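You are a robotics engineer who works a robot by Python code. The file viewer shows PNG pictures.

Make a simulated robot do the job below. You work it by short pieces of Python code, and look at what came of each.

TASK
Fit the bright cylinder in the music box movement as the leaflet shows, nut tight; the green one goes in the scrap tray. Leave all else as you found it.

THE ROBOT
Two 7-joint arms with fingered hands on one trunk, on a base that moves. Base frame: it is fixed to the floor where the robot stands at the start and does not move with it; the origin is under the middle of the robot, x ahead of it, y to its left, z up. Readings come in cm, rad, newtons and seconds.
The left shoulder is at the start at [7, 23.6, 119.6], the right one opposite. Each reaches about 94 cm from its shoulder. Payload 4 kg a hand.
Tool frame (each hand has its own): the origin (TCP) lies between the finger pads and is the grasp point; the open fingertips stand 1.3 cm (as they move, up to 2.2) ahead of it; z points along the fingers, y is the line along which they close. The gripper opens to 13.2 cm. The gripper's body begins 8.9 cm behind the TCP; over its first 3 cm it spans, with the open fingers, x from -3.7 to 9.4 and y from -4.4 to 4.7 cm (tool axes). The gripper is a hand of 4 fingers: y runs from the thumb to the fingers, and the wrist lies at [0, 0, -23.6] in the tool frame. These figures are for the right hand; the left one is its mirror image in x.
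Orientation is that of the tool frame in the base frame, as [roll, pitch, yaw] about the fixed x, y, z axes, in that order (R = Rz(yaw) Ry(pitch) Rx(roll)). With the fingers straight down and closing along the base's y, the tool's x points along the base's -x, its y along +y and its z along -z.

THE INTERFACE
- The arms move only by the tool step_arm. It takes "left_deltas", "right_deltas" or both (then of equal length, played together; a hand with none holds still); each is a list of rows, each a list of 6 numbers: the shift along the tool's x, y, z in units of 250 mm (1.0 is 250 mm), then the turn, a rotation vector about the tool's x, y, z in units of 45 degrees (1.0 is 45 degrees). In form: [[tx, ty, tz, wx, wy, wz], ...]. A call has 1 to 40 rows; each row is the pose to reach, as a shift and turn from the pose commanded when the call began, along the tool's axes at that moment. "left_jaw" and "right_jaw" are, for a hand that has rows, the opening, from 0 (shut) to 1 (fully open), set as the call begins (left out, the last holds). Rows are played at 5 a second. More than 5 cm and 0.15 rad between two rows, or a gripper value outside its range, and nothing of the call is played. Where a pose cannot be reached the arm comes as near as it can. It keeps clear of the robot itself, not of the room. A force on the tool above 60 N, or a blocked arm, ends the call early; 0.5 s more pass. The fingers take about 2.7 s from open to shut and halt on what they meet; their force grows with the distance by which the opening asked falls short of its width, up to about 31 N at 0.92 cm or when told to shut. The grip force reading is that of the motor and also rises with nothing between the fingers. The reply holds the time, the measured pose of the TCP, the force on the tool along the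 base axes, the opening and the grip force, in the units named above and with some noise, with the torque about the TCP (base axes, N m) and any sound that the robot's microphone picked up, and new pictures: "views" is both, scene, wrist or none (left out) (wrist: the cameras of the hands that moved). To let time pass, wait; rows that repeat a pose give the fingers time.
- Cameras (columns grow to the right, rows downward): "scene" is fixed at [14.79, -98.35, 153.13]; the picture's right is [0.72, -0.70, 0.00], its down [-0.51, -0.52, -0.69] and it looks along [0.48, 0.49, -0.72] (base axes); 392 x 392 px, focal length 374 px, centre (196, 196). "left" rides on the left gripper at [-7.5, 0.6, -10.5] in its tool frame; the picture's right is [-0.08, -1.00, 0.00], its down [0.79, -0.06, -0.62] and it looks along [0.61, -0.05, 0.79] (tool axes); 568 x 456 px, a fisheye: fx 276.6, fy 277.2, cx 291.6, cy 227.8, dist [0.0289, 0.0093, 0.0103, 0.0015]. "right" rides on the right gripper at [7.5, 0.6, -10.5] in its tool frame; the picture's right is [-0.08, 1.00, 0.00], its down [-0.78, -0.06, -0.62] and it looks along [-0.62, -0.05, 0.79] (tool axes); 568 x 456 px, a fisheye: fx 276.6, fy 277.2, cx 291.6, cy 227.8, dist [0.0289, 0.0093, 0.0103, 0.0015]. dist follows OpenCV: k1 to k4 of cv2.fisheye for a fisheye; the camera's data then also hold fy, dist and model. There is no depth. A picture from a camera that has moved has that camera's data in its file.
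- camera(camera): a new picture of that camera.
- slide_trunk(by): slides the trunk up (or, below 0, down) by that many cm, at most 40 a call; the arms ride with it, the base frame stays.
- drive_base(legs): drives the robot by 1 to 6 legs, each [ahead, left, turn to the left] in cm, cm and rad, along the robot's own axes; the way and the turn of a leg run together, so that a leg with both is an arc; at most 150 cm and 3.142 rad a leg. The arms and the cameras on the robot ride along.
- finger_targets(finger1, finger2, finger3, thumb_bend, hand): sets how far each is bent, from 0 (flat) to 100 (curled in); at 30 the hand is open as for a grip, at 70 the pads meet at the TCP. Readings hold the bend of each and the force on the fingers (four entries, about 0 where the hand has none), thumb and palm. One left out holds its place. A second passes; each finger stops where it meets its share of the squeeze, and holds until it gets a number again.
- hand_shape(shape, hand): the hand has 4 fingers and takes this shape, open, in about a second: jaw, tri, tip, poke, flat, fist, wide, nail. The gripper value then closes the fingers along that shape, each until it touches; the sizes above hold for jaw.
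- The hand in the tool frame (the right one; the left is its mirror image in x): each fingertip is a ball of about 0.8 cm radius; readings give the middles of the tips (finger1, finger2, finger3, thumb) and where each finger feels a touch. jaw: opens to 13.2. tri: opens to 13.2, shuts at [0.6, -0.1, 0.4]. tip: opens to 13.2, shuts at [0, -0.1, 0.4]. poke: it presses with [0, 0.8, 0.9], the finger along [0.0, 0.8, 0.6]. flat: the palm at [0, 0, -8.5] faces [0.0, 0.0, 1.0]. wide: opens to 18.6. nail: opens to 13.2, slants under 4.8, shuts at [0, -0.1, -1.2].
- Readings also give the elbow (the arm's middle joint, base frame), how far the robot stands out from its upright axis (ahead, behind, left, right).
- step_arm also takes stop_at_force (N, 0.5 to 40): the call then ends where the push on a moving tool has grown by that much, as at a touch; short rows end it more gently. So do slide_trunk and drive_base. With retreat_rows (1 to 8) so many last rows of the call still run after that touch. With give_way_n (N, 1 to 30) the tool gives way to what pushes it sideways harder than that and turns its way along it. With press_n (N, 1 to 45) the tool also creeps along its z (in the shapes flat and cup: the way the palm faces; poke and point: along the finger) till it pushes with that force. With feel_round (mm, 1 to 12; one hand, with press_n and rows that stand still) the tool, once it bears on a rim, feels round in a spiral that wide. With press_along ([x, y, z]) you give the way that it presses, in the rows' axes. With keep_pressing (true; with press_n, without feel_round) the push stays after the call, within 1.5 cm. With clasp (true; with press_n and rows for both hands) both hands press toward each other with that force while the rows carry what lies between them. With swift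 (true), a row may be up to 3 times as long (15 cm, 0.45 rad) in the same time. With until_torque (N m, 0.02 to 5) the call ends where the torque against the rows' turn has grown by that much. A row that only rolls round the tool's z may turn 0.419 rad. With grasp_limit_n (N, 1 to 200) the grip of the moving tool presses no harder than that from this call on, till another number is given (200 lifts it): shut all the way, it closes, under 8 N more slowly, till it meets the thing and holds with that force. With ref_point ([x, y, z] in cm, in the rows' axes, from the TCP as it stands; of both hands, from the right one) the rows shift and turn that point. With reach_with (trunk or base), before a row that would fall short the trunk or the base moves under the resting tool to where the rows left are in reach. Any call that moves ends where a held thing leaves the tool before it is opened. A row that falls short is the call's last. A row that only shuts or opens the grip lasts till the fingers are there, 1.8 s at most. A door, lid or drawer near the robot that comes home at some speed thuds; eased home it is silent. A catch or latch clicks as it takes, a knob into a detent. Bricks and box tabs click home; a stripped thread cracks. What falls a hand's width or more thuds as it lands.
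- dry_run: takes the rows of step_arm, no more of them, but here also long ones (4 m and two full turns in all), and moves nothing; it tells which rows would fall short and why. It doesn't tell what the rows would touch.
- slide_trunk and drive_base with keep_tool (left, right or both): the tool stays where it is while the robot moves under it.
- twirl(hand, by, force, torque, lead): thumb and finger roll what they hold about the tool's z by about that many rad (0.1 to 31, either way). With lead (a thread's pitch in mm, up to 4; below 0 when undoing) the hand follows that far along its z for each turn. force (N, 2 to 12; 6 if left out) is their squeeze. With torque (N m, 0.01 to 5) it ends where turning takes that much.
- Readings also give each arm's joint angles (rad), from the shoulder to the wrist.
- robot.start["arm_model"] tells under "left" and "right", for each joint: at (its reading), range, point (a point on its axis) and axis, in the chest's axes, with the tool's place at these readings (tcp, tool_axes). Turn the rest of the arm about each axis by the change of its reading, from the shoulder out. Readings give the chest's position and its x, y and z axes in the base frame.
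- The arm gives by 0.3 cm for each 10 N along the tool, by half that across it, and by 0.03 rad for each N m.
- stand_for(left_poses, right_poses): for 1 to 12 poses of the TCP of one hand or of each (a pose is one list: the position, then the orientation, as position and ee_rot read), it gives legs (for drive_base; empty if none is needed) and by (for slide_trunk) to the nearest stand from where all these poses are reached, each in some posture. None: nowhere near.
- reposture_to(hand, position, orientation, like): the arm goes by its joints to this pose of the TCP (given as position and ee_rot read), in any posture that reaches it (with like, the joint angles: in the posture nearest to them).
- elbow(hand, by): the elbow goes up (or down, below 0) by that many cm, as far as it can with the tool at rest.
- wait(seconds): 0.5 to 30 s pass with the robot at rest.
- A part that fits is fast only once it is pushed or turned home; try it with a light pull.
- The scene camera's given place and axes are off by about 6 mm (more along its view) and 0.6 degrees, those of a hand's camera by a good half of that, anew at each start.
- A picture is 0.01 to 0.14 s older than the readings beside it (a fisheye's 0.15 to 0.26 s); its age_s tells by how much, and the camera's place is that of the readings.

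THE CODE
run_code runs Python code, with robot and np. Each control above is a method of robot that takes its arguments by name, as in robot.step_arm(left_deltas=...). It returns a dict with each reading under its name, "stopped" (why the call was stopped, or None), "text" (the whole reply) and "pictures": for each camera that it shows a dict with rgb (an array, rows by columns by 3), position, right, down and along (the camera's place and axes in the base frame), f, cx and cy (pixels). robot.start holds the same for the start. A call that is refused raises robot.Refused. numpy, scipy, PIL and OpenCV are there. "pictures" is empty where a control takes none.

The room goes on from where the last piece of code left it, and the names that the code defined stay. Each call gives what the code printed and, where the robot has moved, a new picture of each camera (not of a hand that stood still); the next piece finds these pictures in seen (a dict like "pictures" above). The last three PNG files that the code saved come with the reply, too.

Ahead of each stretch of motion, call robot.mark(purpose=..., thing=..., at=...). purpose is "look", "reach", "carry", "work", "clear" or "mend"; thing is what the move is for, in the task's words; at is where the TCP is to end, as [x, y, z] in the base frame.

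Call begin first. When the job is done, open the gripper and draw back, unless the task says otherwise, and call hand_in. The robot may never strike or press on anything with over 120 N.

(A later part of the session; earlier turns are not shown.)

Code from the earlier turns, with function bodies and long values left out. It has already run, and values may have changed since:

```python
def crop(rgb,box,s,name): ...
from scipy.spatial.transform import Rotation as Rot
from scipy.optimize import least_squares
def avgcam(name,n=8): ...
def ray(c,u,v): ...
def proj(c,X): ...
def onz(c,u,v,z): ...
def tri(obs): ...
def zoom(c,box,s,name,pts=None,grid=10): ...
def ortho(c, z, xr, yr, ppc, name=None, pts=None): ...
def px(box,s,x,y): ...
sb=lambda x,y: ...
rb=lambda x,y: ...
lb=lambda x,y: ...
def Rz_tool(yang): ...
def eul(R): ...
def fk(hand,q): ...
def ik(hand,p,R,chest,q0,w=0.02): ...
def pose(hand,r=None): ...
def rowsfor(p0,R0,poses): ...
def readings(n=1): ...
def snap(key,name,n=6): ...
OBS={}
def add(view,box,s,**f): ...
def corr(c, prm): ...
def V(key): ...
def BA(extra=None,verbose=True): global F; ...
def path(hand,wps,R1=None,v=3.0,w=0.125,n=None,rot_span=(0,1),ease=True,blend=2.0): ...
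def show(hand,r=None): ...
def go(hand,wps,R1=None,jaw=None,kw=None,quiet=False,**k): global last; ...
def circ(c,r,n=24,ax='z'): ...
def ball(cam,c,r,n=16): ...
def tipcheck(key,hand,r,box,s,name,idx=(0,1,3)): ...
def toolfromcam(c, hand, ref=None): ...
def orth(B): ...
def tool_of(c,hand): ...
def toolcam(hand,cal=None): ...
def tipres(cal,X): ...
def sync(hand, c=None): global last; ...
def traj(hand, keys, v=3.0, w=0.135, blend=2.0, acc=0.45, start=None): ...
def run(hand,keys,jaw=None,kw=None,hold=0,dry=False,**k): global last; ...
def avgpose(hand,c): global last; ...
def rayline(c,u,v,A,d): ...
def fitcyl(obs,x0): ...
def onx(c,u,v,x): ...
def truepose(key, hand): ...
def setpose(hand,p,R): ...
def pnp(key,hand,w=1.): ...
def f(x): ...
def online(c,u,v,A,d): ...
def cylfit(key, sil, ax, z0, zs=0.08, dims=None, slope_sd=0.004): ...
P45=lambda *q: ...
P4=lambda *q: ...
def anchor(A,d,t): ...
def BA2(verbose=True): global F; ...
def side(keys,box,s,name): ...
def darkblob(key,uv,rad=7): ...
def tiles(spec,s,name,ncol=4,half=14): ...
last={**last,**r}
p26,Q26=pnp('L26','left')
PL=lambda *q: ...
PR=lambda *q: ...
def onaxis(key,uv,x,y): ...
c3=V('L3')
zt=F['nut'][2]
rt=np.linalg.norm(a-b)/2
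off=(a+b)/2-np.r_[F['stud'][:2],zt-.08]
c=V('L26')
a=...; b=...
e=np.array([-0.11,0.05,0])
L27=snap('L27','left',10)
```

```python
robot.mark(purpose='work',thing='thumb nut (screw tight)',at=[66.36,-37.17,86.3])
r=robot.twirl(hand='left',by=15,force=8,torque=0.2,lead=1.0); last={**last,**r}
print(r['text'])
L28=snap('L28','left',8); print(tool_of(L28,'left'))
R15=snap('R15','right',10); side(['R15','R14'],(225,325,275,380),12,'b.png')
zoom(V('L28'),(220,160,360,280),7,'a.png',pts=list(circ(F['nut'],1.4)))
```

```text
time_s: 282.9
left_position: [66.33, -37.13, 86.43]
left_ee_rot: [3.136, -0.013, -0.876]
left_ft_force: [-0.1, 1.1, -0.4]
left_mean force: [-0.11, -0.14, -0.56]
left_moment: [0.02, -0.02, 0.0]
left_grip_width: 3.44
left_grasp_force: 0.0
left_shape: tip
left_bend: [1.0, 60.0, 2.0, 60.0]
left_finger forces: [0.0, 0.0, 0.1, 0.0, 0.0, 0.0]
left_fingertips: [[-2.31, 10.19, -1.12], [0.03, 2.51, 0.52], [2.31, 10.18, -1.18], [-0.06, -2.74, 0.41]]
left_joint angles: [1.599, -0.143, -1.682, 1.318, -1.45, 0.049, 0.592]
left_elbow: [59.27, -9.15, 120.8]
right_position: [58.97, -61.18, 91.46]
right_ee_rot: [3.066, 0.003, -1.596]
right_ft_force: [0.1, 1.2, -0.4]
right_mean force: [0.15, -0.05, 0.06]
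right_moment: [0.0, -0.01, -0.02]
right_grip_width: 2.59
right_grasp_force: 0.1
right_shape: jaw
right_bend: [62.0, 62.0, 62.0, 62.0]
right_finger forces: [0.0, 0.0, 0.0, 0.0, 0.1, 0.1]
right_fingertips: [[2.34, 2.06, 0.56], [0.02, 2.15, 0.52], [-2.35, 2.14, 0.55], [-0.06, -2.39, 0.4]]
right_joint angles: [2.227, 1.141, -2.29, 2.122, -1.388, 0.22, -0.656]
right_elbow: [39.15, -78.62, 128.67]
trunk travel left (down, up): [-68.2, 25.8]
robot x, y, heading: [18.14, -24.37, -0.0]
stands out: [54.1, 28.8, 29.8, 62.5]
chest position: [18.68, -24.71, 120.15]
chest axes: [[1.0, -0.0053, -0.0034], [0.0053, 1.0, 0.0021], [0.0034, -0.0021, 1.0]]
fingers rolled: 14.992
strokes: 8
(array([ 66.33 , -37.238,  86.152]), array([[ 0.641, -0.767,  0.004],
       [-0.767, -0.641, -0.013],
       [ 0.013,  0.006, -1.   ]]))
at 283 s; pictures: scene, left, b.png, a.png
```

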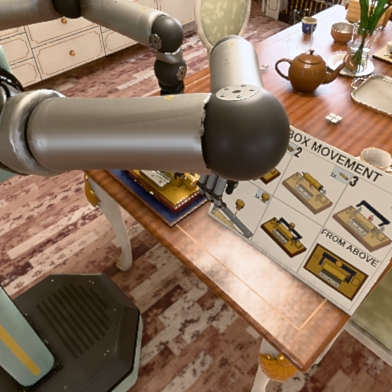

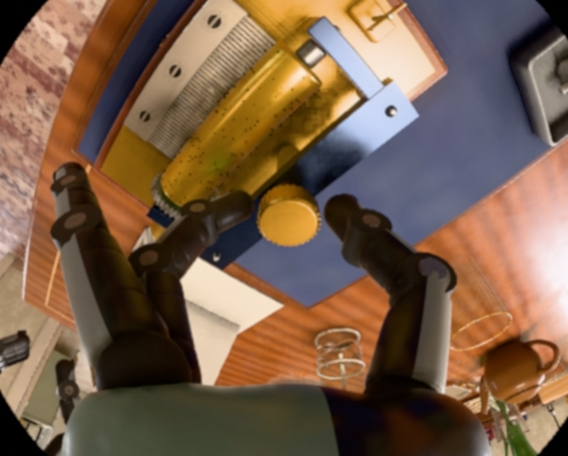

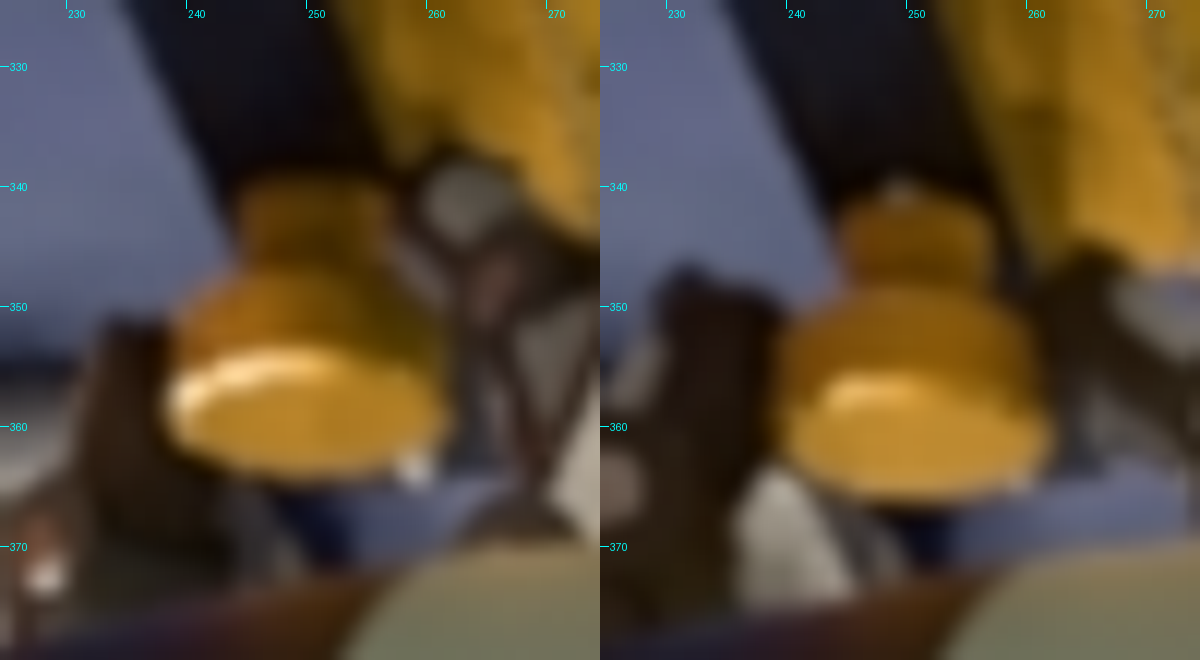

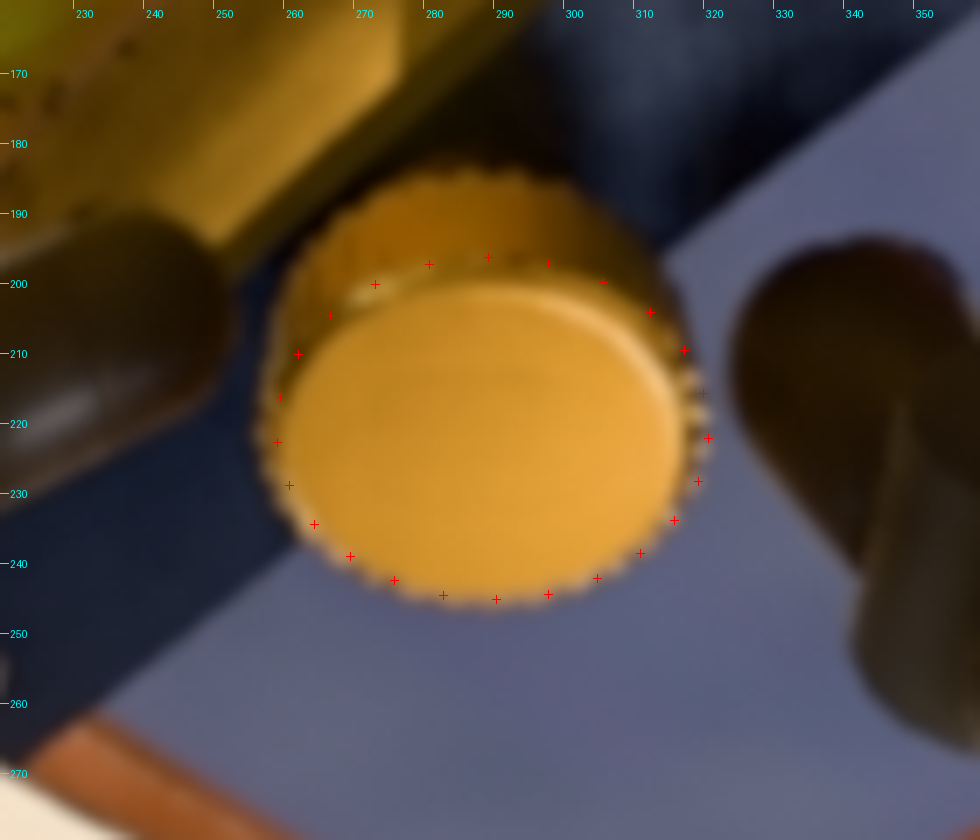

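```python
r=robot.twirl(hand='left',by=19,force=8,torque=0.2,lead=0.6); last={**last,**r}
print(r['text'])
L29=snap('L29','left',8); print(tool_of(L29,'left'))
R16=snap('R16','right',10); side(['R16','R15'],(225,325,275,380),12,'b.png')
zoom(V('L29'),(220,160,360,280),7,'a.png',pts=list(circ(F['nut'],1.4)))
```

```text
time_s: 342.9
left_position: [66.34, -37.09, 85.93]
left_ee_rot: [-3.128, -0.005, -2.641]
left_ft_force: [1.5, -0.2, 3.2]
left_mean force: [0.46, -0.56, 0.75]
left_moment: [0.03, 0.04, 0.0]
left_grip_width: 3.21
left_grasp_force: 0.1
left_shape: tip
left_bend: [3.0, 61.0, 6.0, 60.0]
left_finger forces: [0.1, 2.7, 0.1, 0.0, 0.0, 0.1]
left_fingertips: [[-2.34, 10.1, -1.04], [0.06, 2.39, 0.59], [2.22, 9.74, -0.63], [-0.06, -2.74, 0.41]]
left_touch: [-, [-0.33, 2.29, 1.42], -, -]
left_joint angles: [1.686, -0.155, -1.813, 1.353, -1.325, 0.162, -1.117]
left_elbow: [58.96, -9.61, 123.26]
right_position: [58.85, -61.13, 91.41]
right_ee_rot: [3.066, 0.003, -1.596]
right_ft_force: [0.3, 0.2, 0.9]
right_mean force: [0.05, -0.01, -0.12]
right_moment: [0.03, 0.01, -0.05]
right_grip_width: 2.59
right_grasp_force: 0.0
right_shape: jaw
right_bend: [62.0, 62.0, 62.0, 62.0]
right_finger forces: [0.0, 0.0, 0.0, 0.0, 0.0, 0.0]
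right_fingertips: [[2.34, 2.06, 0.56], [0.02, 2.15, 0.52], [-2.35, 2.14, 0.55], [-0.06, -2.39, 0.4]]
right_joint angles: [2.227, 1.141, -2.288, 2.122, -1.388, 0.222, -0.656]
right_elbow: [39.15, -78.62, 128.67]
trunk travel left (down, up): [-68.1, 25.9]
robot x, y, heading: [18.14, -24.37, -0.0]
stands out: [57.0, 28.8, 29.9, 62.5]
chest position: [18.65, -24.71, 120.14]
chest axes: [[1.0, -0.0053, -0.0031], [0.0053, 1.0, 0.0021], [0.0031, -0.0021, 1.0]]
fingers rolled: 11.1
strokes: 7
stopped: the twist at the wrist rose to the torque asked for
(array([ 66.279, -37.245,  85.888]), array([[-0.877, -0.481,  0.003],
       [-0.481,  0.877, -0.013],
       [ 0.004, -0.012, -1.   ]]))
at 343 s; pictures: scene, left, b.png, a.png
```

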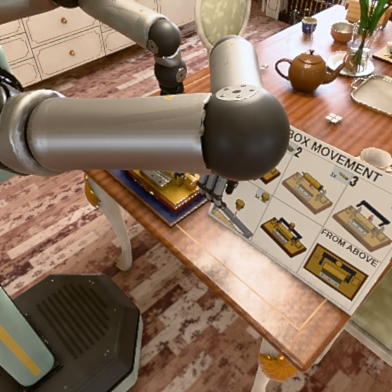

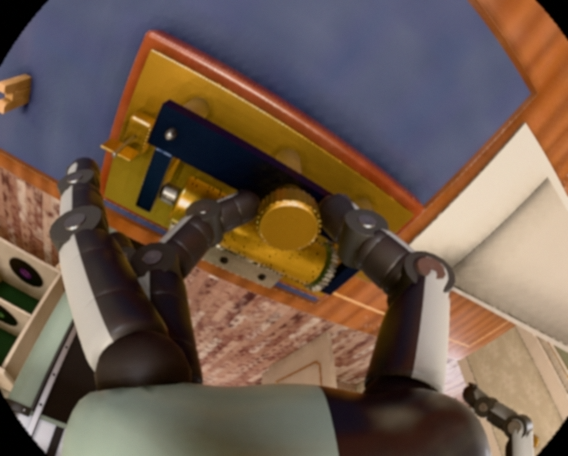

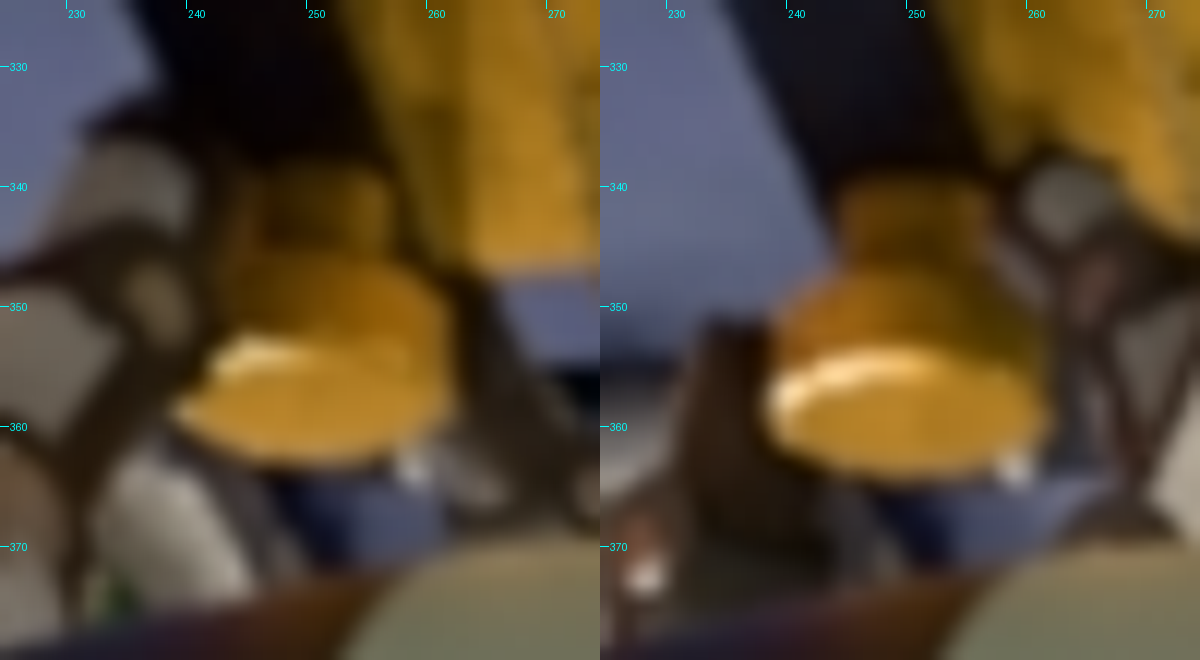

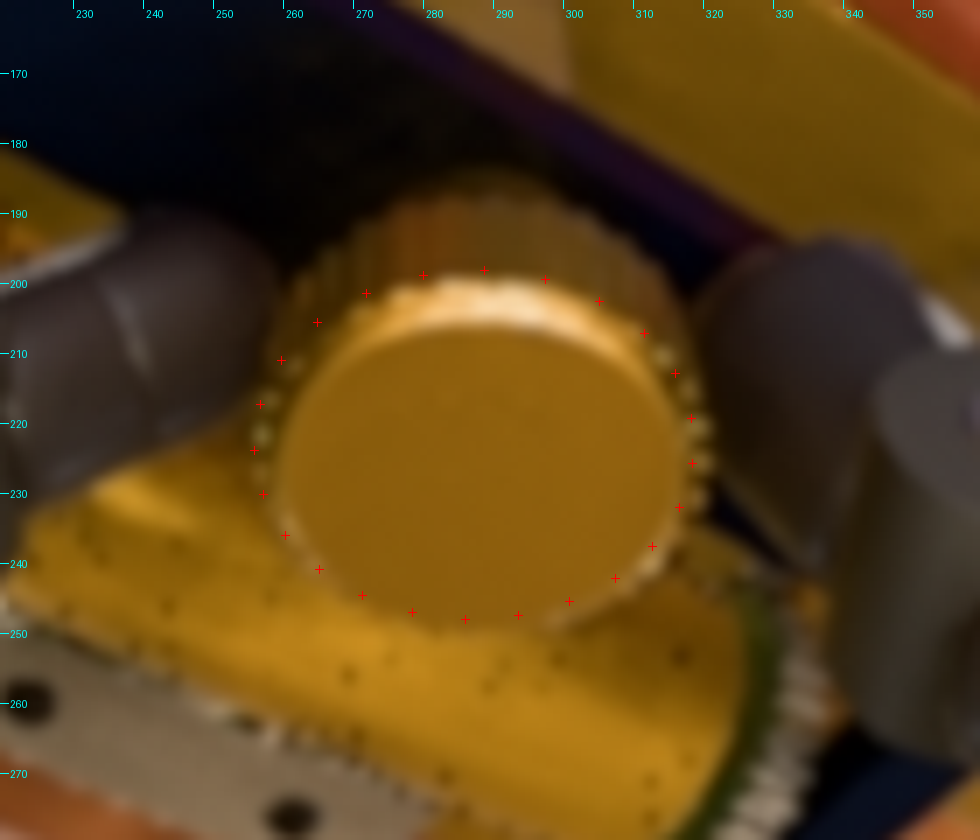

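```python
p,Rn=avgpose('left',L29)
ya=np.degrees(np.arctan2(Rn[1,1],Rn[0,1])); print(ya)
robot.mark(purpose='work',thing='thumb nut (check that it is tight)',at=[66.35,-37.16,86.6])
r=run('left',[([66.35,-37.16,86.6],Rz_tool(ya))],v=0.3,hold=1)
L30=snap('L30','left',8); print(tool_of(L30,'left'))
R17=snap('R17','right',8)
zoom(V('L30'),(220,160,360,280),7,'a.png',pts=list(circ(F['nut'],1.4)))
```

```text
118.70952920248402
t 344.3 stopped None
  left position [66.4, -37.18, 86.62]
  left ee_rot [-3.138, 0.007, -2.638]
  left ft_force [-0.3, 0.1, 0.1]
  left moment [-0.01, 0.01, -0.03]
  left grip_width 3.46
  left grasp_force 0.1
  left finger forces [0.0, 0.0, 0.0, 0.0, 0.0, 0.1]
  left fingertips [[-2.28, 10.2, -1.21], [-0.03, 2.54, 0.57], [2.36, 10.26, -1.1], [-0.06, -2.74, 0.41]]
  left joint angles [1.773, -0.182, -1.911, 1.377, -1.232, 0.258, -1.063]
(array([ 66.377, -37.24 ,  86.601]), array([[-0.877, -0.48 ,  0.01 ],
       [-0.48 ,  0.877, -0.001],
       [-0.008, -0.006, -1.   ]]))
at 344 s; pictures: scene, left, a.png
```

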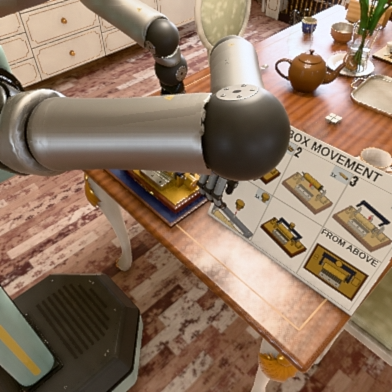

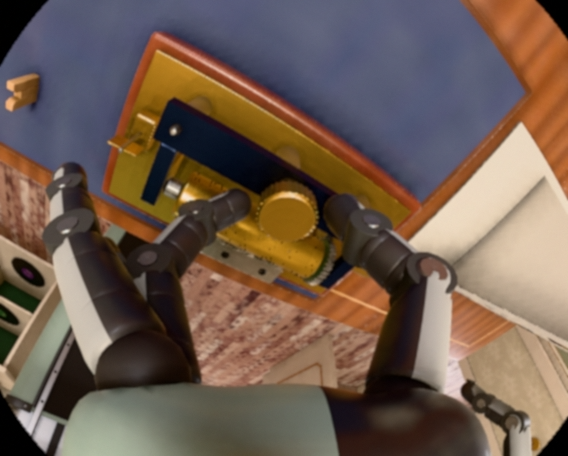

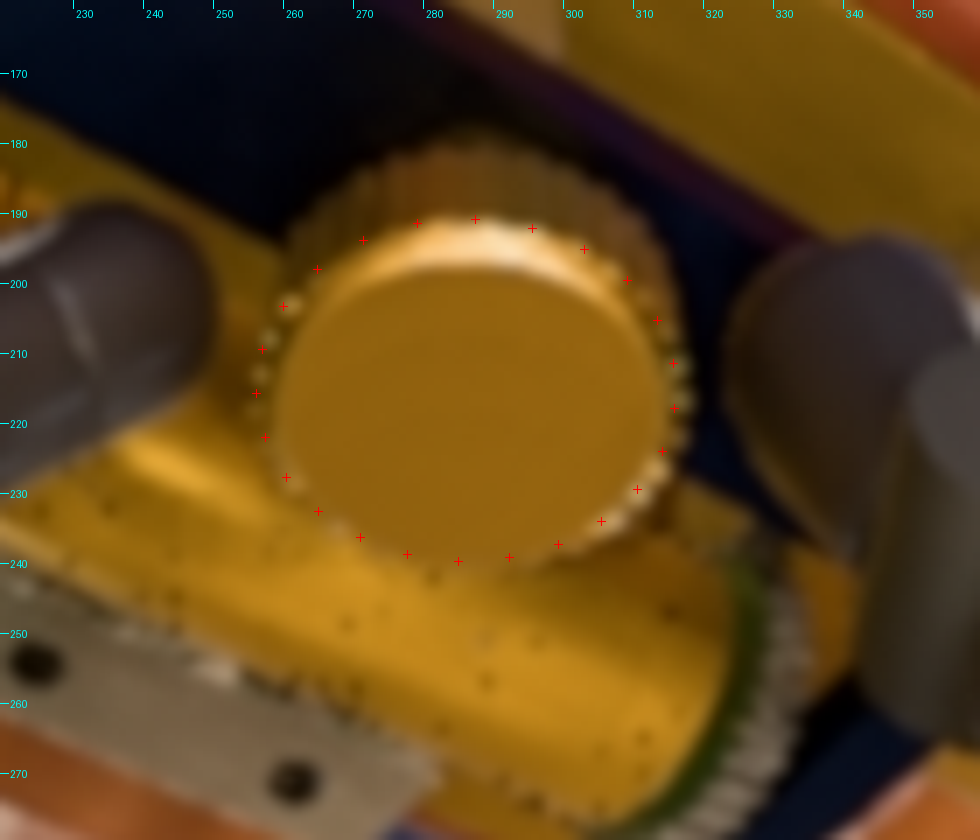

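```python
robot.mark(purpose='work',thing='thumb nut (screw tight)',at=[66.35,-37.16,86.6])
r=robot.twirl(hand='left',by=5,force=8,torque=0.2); last={**last,**r}
print(r['text'])
L31=snap('L31','left',8); print(tool_of(L31,'left'))
R18=snap('R18','right',10); side(['R18','R17'],(225,325,275,380),12,'b.png')
zoom(V('L31'),(220,160,360,280),7,'a.png',pts=list(circ(F['nut'],1.4)))
```

```text
time_s: 387.6
left_position: [65.34, -37.26, 86.57]
left_ee_rot: [3.134, -0.006, -1.011]
left_ft_force: [-0.4, -0.3, -0.7]
left_mean force: [-0.29, 0.3, 0.07]
left_moment: [0.02, -0.02, -0.03]
left_grip_width: 5.73
left_grasp_force: 0.1
left_shape: tip
left_bend: [2.0, 54.0, 2.0, 51.0]
left_finger forces: [0.0, 0.0, 0.0, 0.0, 0.0, 0.0]
left_fingertips: [[-2.32, 10.18, -1.17], [-0.01, 3.36, 0.53], [2.23, 10.16, -1.15], [-0.04, -3.93, 0.39]]
left_joint angles: [1.614, -0.147, -1.689, 1.346, -1.449, 0.072, 0.489]
left_elbow: [59.07, -9.28, 121.05]
right_position: [58.87, -61.13, 91.4]
right_ee_rot: [3.066, 0.003, -1.596]
right_ft_force: [0.2, -0.9, 0.4]
right_mean force: [-0.17, -0.02, 0.07]
right_moment: [0.02, -0.03, 0.03]
right_grip_width: 2.59
right_grasp_force: 0.0
right_shape: jaw
right_bend: [62.0, 62.0, 62.0, 62.0]
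right_finger forces: [0.1, 0.1, 0.0, 0.0, 0.0, 0.0]
right_fingertips: [[2.34, 2.06, 0.56], [0.02, 2.15, 0.52], [-2.35, 2.14, 0.55], [-0.06, -2.39, 0.4]]
right_joint angles: [2.231, 1.141, -2.288, 2.124, -1.391, 0.225, -0.656]
right_elbow: [39.17, -78.48, 128.59]
trunk travel left (down, up): [-68.0, 26.0]
robot x, y, heading: [18.14, -24.37, -0.0]
stands out: [54.1, 28.8, 29.8, 62.5]
chest position: [18.46, -24.75, 119.95]
chest axes: [[1.0, -0.0053, -0.0034], [0.0053, 1.0, 0.0021], [0.0034, -0.0021, 1.0]]
fingers rolled: 3.107
strokes: 5
stopped: the twist at the wrist rose to the torque asked for
(array([ 65.329, -37.364,  86.463]), array([[ 0.531, -0.847, -0.004],
       [-0.847, -0.531, -0.008],
       [ 0.005,  0.008, -1.   ]]))
at 388 s; pictures: scene, left, b.png, a.png
```

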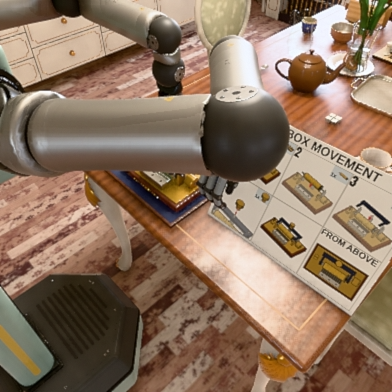

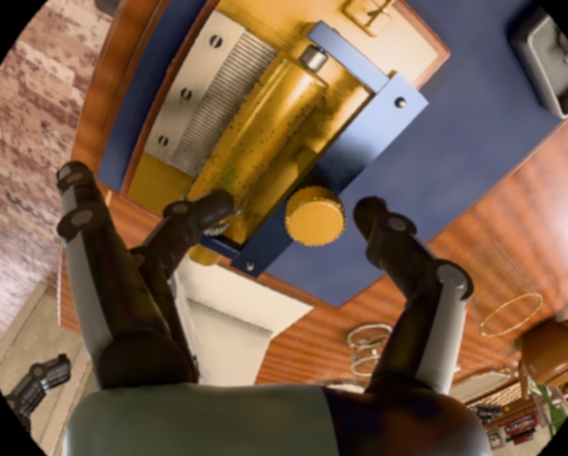

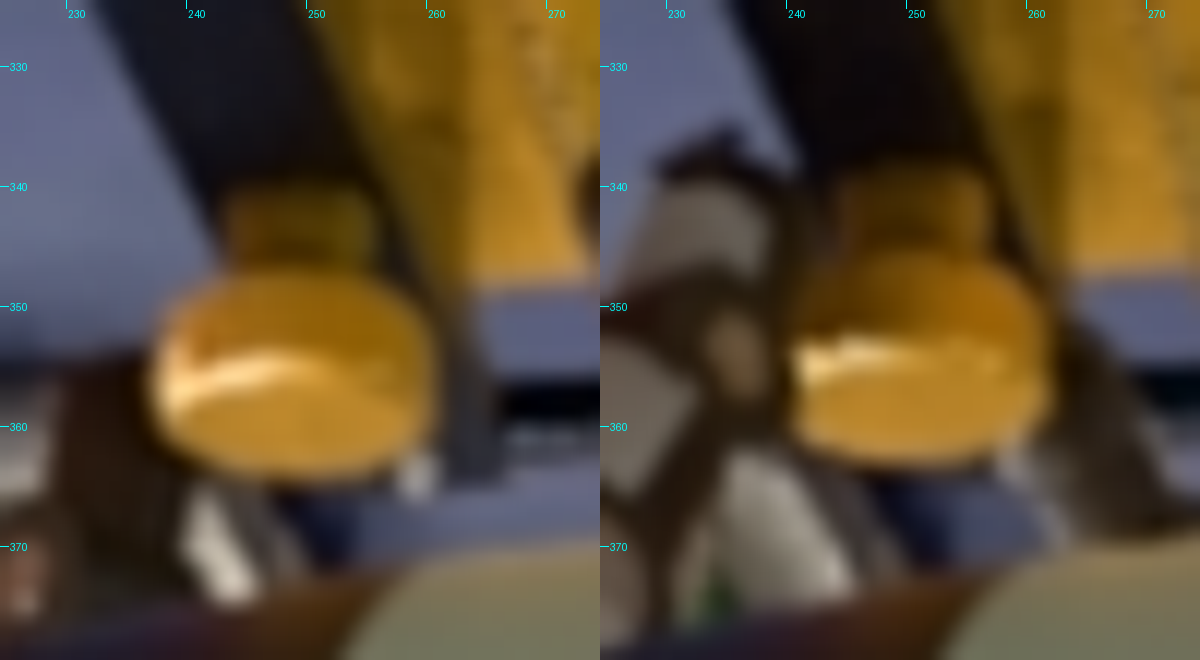

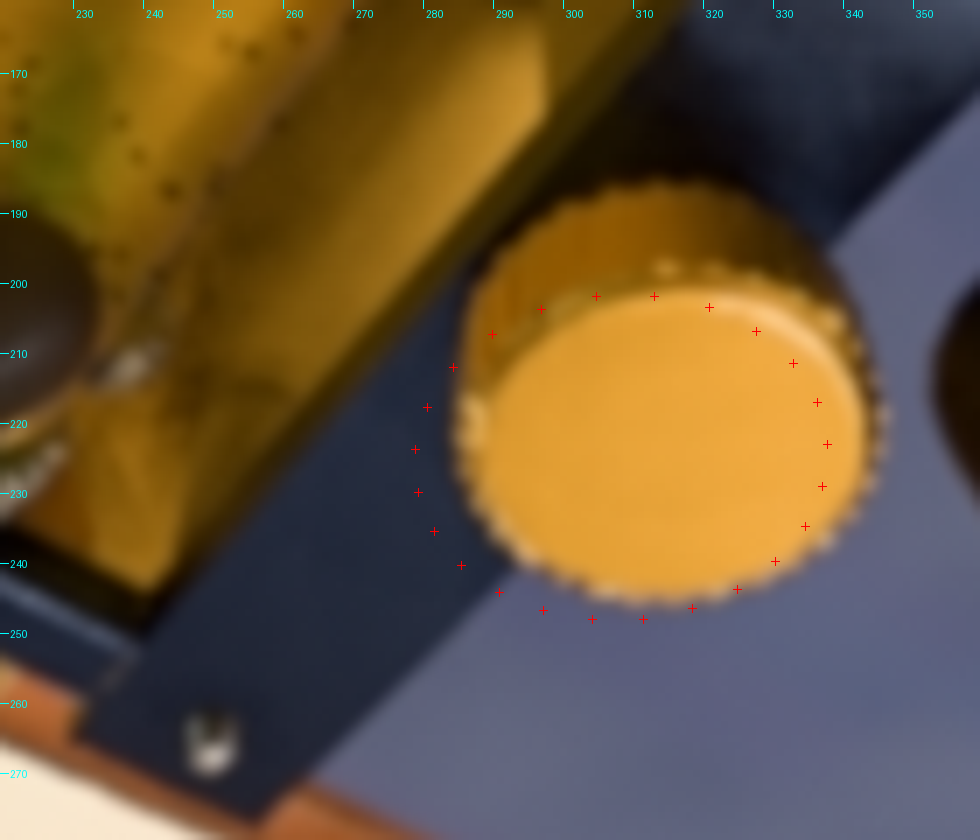

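```python
zoom(V('L31'),(130,0,460,300),4,'a.png',pts=[F[k] for k in ('s1','s2','s3','pinL','pinR','bBL','bBR','bFL','bFR','aL1','aL2','pBL','cL','cR','nut','mBR')])
zoom(V('R18'),(200,200,360,380),6,'b.png',pts=[F[k] for k in ('s1','s2','s3','pinL','pinR','bBL','bBR','bFL','bFR','pFR','cL','cR','nut','mFR')])
zoom(V('R17'),(200,200,360,380),6,'c.png',pts=[F[k] for k in ('s1','s2','s3','pinL','pinR','bBL','bBR','bFL','bFR','pFR','cL','cR','nut','mFR')])
print(tool_of(R17,'right')[0],tool_of(R18,'right')[0])
```

```text
[ 59.055 -60.921  91.373] [ 59.055 -60.912  91.383]
at 388 s; pictures: a.png, b.png, c.png
```

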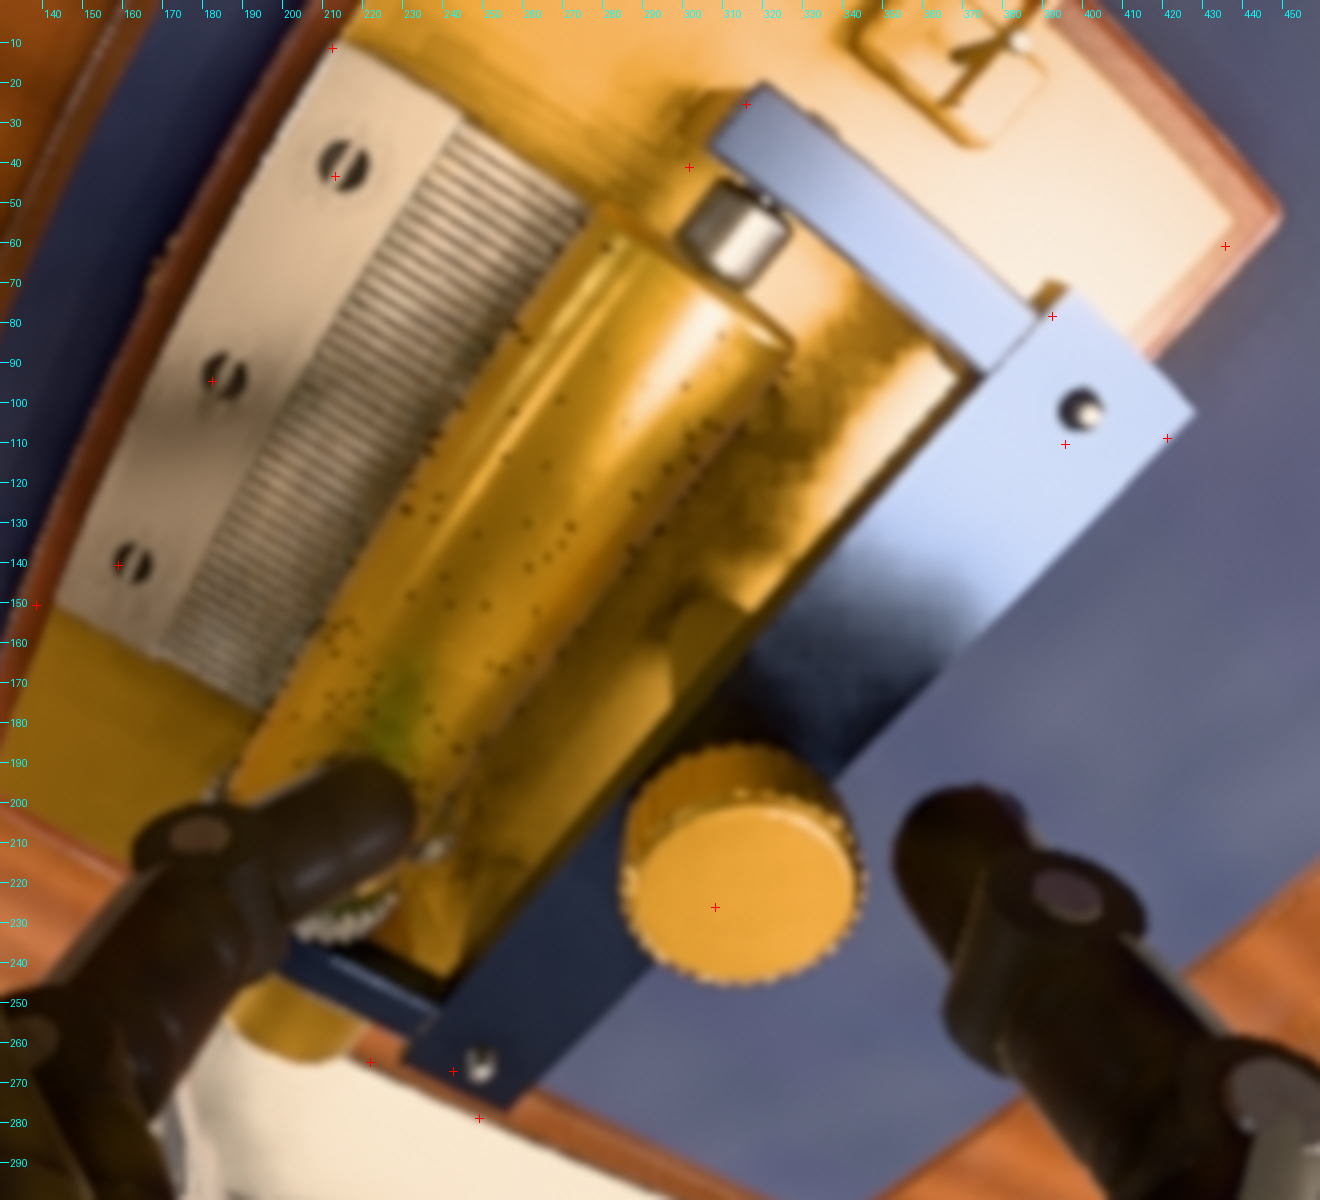

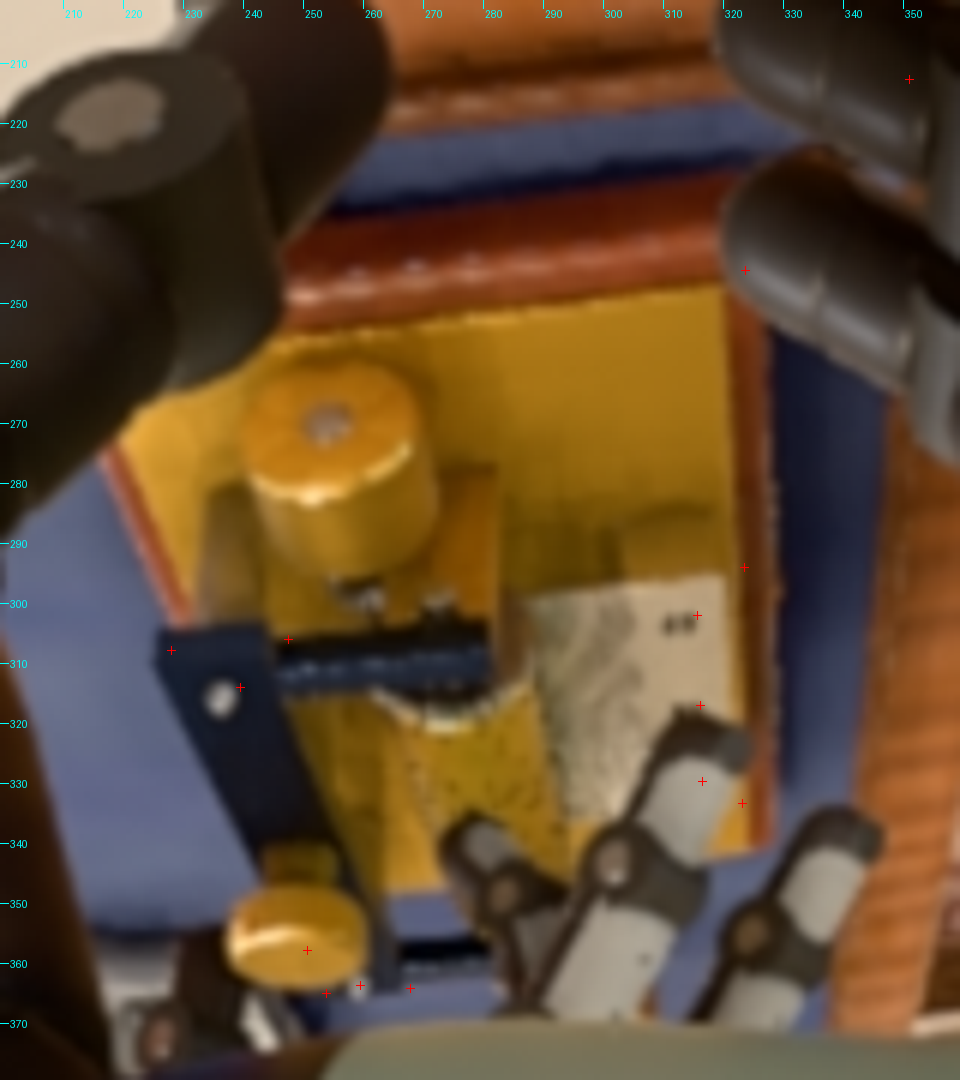

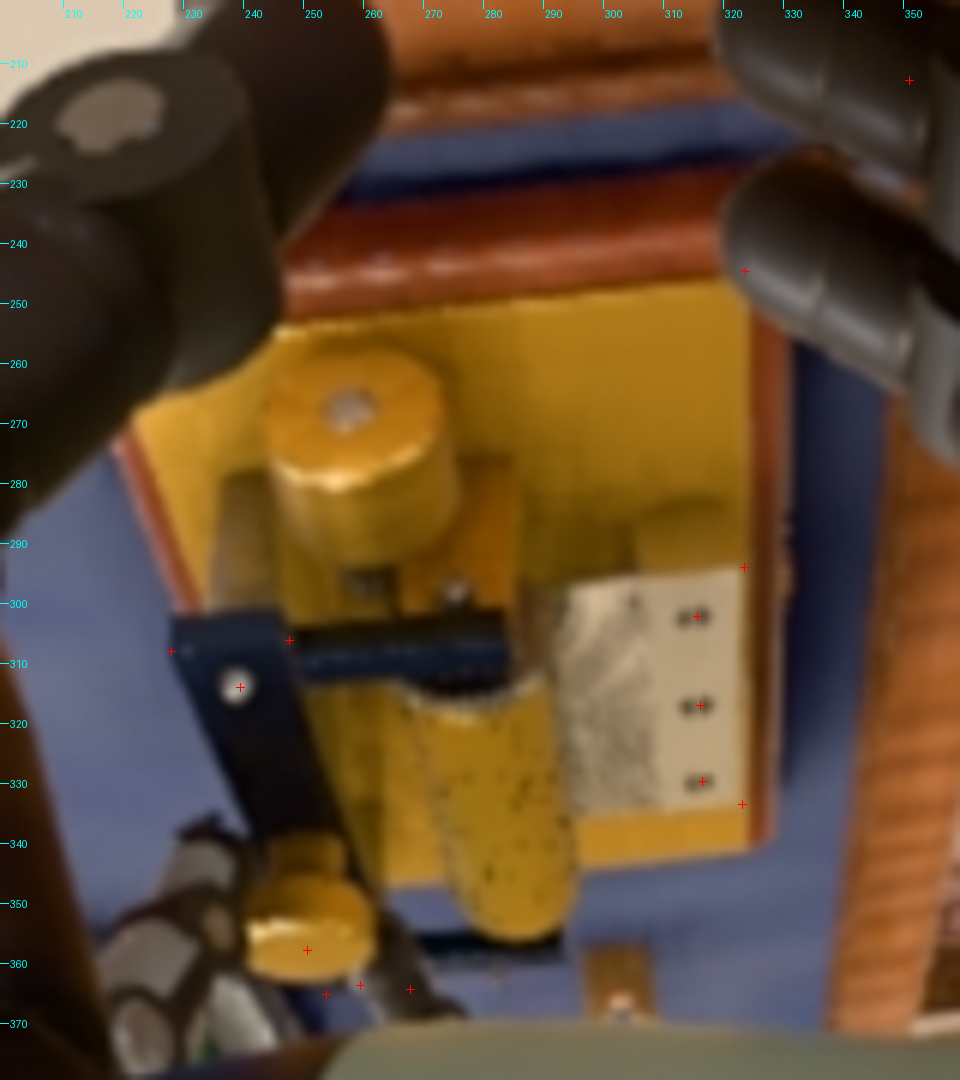

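```python
P31=lambda *q:px((130,0),4,*q)
ob=dict(s3=P31(344,166),s2=P31(225,377),s1=P31(133,564),pinL=P31(1089,415),pinR=P31(482,1070),bBL=P31(1196,412),bBR=P31(507,1114),bFR=P31(402,1058),aL1=P31(765,80),aL2=P31(707,147),cR=P31(53,603),pBL=P31(1238,220))
c=V('L31'); ctr=np.array([62,-37,0.])
def mv(x,X): return Rot.from_rotvec([0,0,x[2]]).as_matrix()@(X-ctr)+ctr+[x[0],x[1],x[3]]
s=least_squares(lambda x:np.concatenate([proj(c,mv(x,F[k]))-uv for k,uv in ob.items()]),np.zeros(4),loss='soft_l1'); print(s.x,np.degrees(s.x[2]),np.sqrt(np.mean(s.fun**2)))
NX=mv(s.x,np.r_[F['stud'][:2],F['nut'][2]]); print('stud now',NX)
for dz in (-.1,0,.1,.2):
    a,b=onz(c,*P31(738,986),NX[2]+dz-.08),onz(c,*P31(746,792),NX[2]+dz-.08); m=(a+b)/2
    p31,Q31=truepose('L31','left'); print(dz,(m+Q31[:,0]*(-0.11)-NX)[:2], (Q31.T@(m-NX))[:2])
print(p31)
```

```text
[0.144 0.318 0.025 0.049] 1.4541529060932337 0.5149978170220999
stud now [ 66.504 -36.719  86.832]
-0.1 [-0.002 -0.072] [0.169 0.038]
0 [-0.056 -0.016] [0.093 0.055]
0.1 [-0.111  0.04 ] [0.018 0.073]
0.2 [-0.165  0.096] [-0.058  0.09 ]
[ 65.329 -37.364  86.463]
at 388 s; pictures: none, as the robot has not moved
```

```python
setpose('left',p31,Q31)
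ya=np.degrees(np.arctan2(Q31[1,1],Q31[0,1]))
robot.mark(purpose='mend',thing='thumb nut (centre the pinch again)',at=[66.47,-36.75,86.55])
r=run('left',[([66.47,-36.75,86.55],Rz_tool(ya))],v=0.35,hold=1,jaw=0.33)
L32=snap('L32','left',8); print(tool_of(L32,'left'))
side(['L32','L3'],(225,160,355,260),5,'a.png')
```

```text
t 389.3 stopped None
  left position [66.38, -36.58, 86.64]
  left ee_rot [-3.14, -0.001, -1.012]
  left ft_force [-0.1, 0.4, 0.1]
  left moment [0.0, -0.05, 0.02]
  left grip_width 4.3
  left grasp_force 0.1
  left finger forces [0.0, 0.0, 0.1, 0.0, 0.1, 0.1]
  left fingertips [[-2.29, 10.05, -1.0], [0.05, 2.99, 0.61], [2.35, 10.3, -1.23], [-0.01, -3.1, 0.41]]
  left joint angles [1.744, -0.161, -1.857, 1.37, -1.295, 0.225, 0.531]
(array([ 66.444, -36.771,  86.65 ]), array([[ 0.529, -0.849,  0.001],
       [-0.849, -0.529,  0.001],
       [-0.   , -0.001, -1.   ]]))
at 389 s; pictures: scene, left, a.png
```

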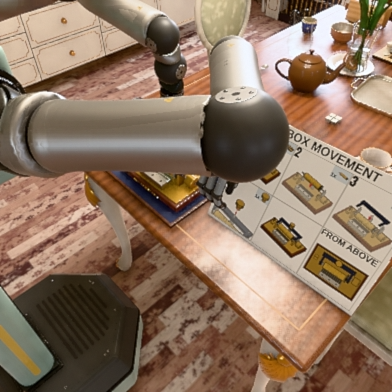

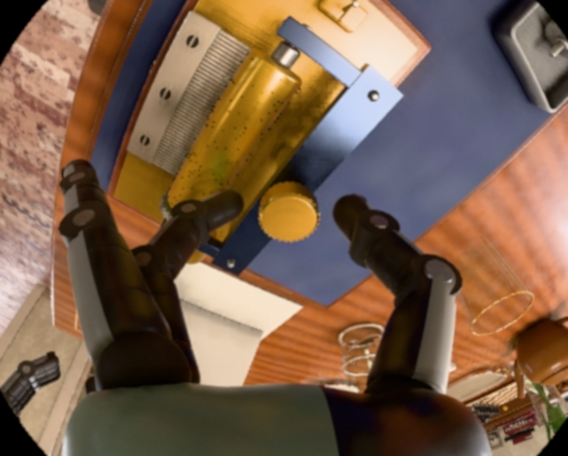

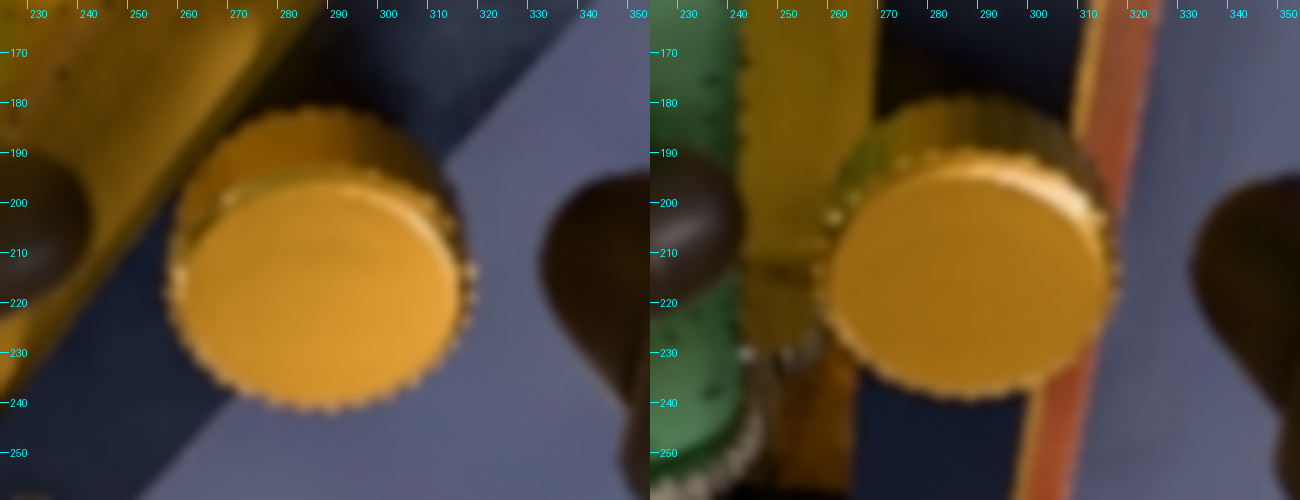

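```python
robot.mark(purpose='work',thing='thumb nut (final tightening)',at=[66.47,-36.75,86.55])
r=robot.step_arm(left_deltas=[[0,-0.04/25,0,0,0,0]]*6,left_jaw=0.0,grasp_limit_n=22); last={**last,**r}; show('left'); print(r.get('left_touch'),r.get('left_mean force'))
L33=snap('L33','left',8); R19=snap('R19','right',8)
y0=r['left_ee_rot'][2]
rows=[[0,0,0,0,0,0.035*(i+1)/(np.pi/4)] for i in range(24)]
r=robot.step_arm(left_deltas=rows,until_torque=0.2); last={**last,**r}; show('left'); print(r.get('left_touch'),'turned',y0-r['left_ee_rot'][2])
L34=snap('L34','left',8); R20=snap('R20','right',8)
side(['L34','L33'],(225,160,355,260),5,'a.png'); side(['R20','R19'],(200,230,340,380),4.5,'b.png')
```

```text
t 392.0 stopped None
  left position [66.59, -36.69, 86.51]
  left ee_rot [-3.141, -0.001, -1.012]
  left ft_force [-0.8, 1.3, 0.1]
  left moment [-0.04, 0.03, -0.06]
  left grip_width 2.37
  left grasp_force 22.2
  left finger forces [0.0, 20.0, 0.0, 0.0, 20.7, 0.0]
  left fingertips [[-2.24, 8.32, 0.22], [0.04, 1.89, 0.5], [2.28, 7.73, 0.27], [-0.02, -2.04, 0.24]]
  left joint angles [1.754, -0.164, -1.883, 1.372, -1.267, 0.241, 0.539]
[None, [0.13, 1.37, 0.54], None, [0.04, -1.29, 0.33]] [0.3, 1.09, 0.14]
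t 393.5 stopped stopped in row 5 (left hand): the torque grew by the amount asked; the commanded pose is now the measured one
  left position [66.6, -36.73, 86.51]
  left ee_rot [3.138, 0.0, -1.137]
  left ft_force [0.7, 0.0, 0.3]
  left moment [-0.01, 0.0, 0.16]
  left grip_width 2.37
  left grasp_force 21.7
  left finger forces [0.0, 19.2, 0.1, 0.1, 20.0, 0.0]
  left fingertips [[-2.3, 7.84, 0.34], [0.04, 1.87, 0.4], [2.28, 7.73, 0.27], [-0.02, -2.04, 0.24]]
  left joint angles [1.766, -0.168, -1.897, 1.374, -1.25, 0.257, 0.421]
[None, [0.0, 1.36, 0.43], None, [-0.04, -1.28, 0.28]] turned 0.125
at 394 s; pictures: scene, left, a.png, b.png
```

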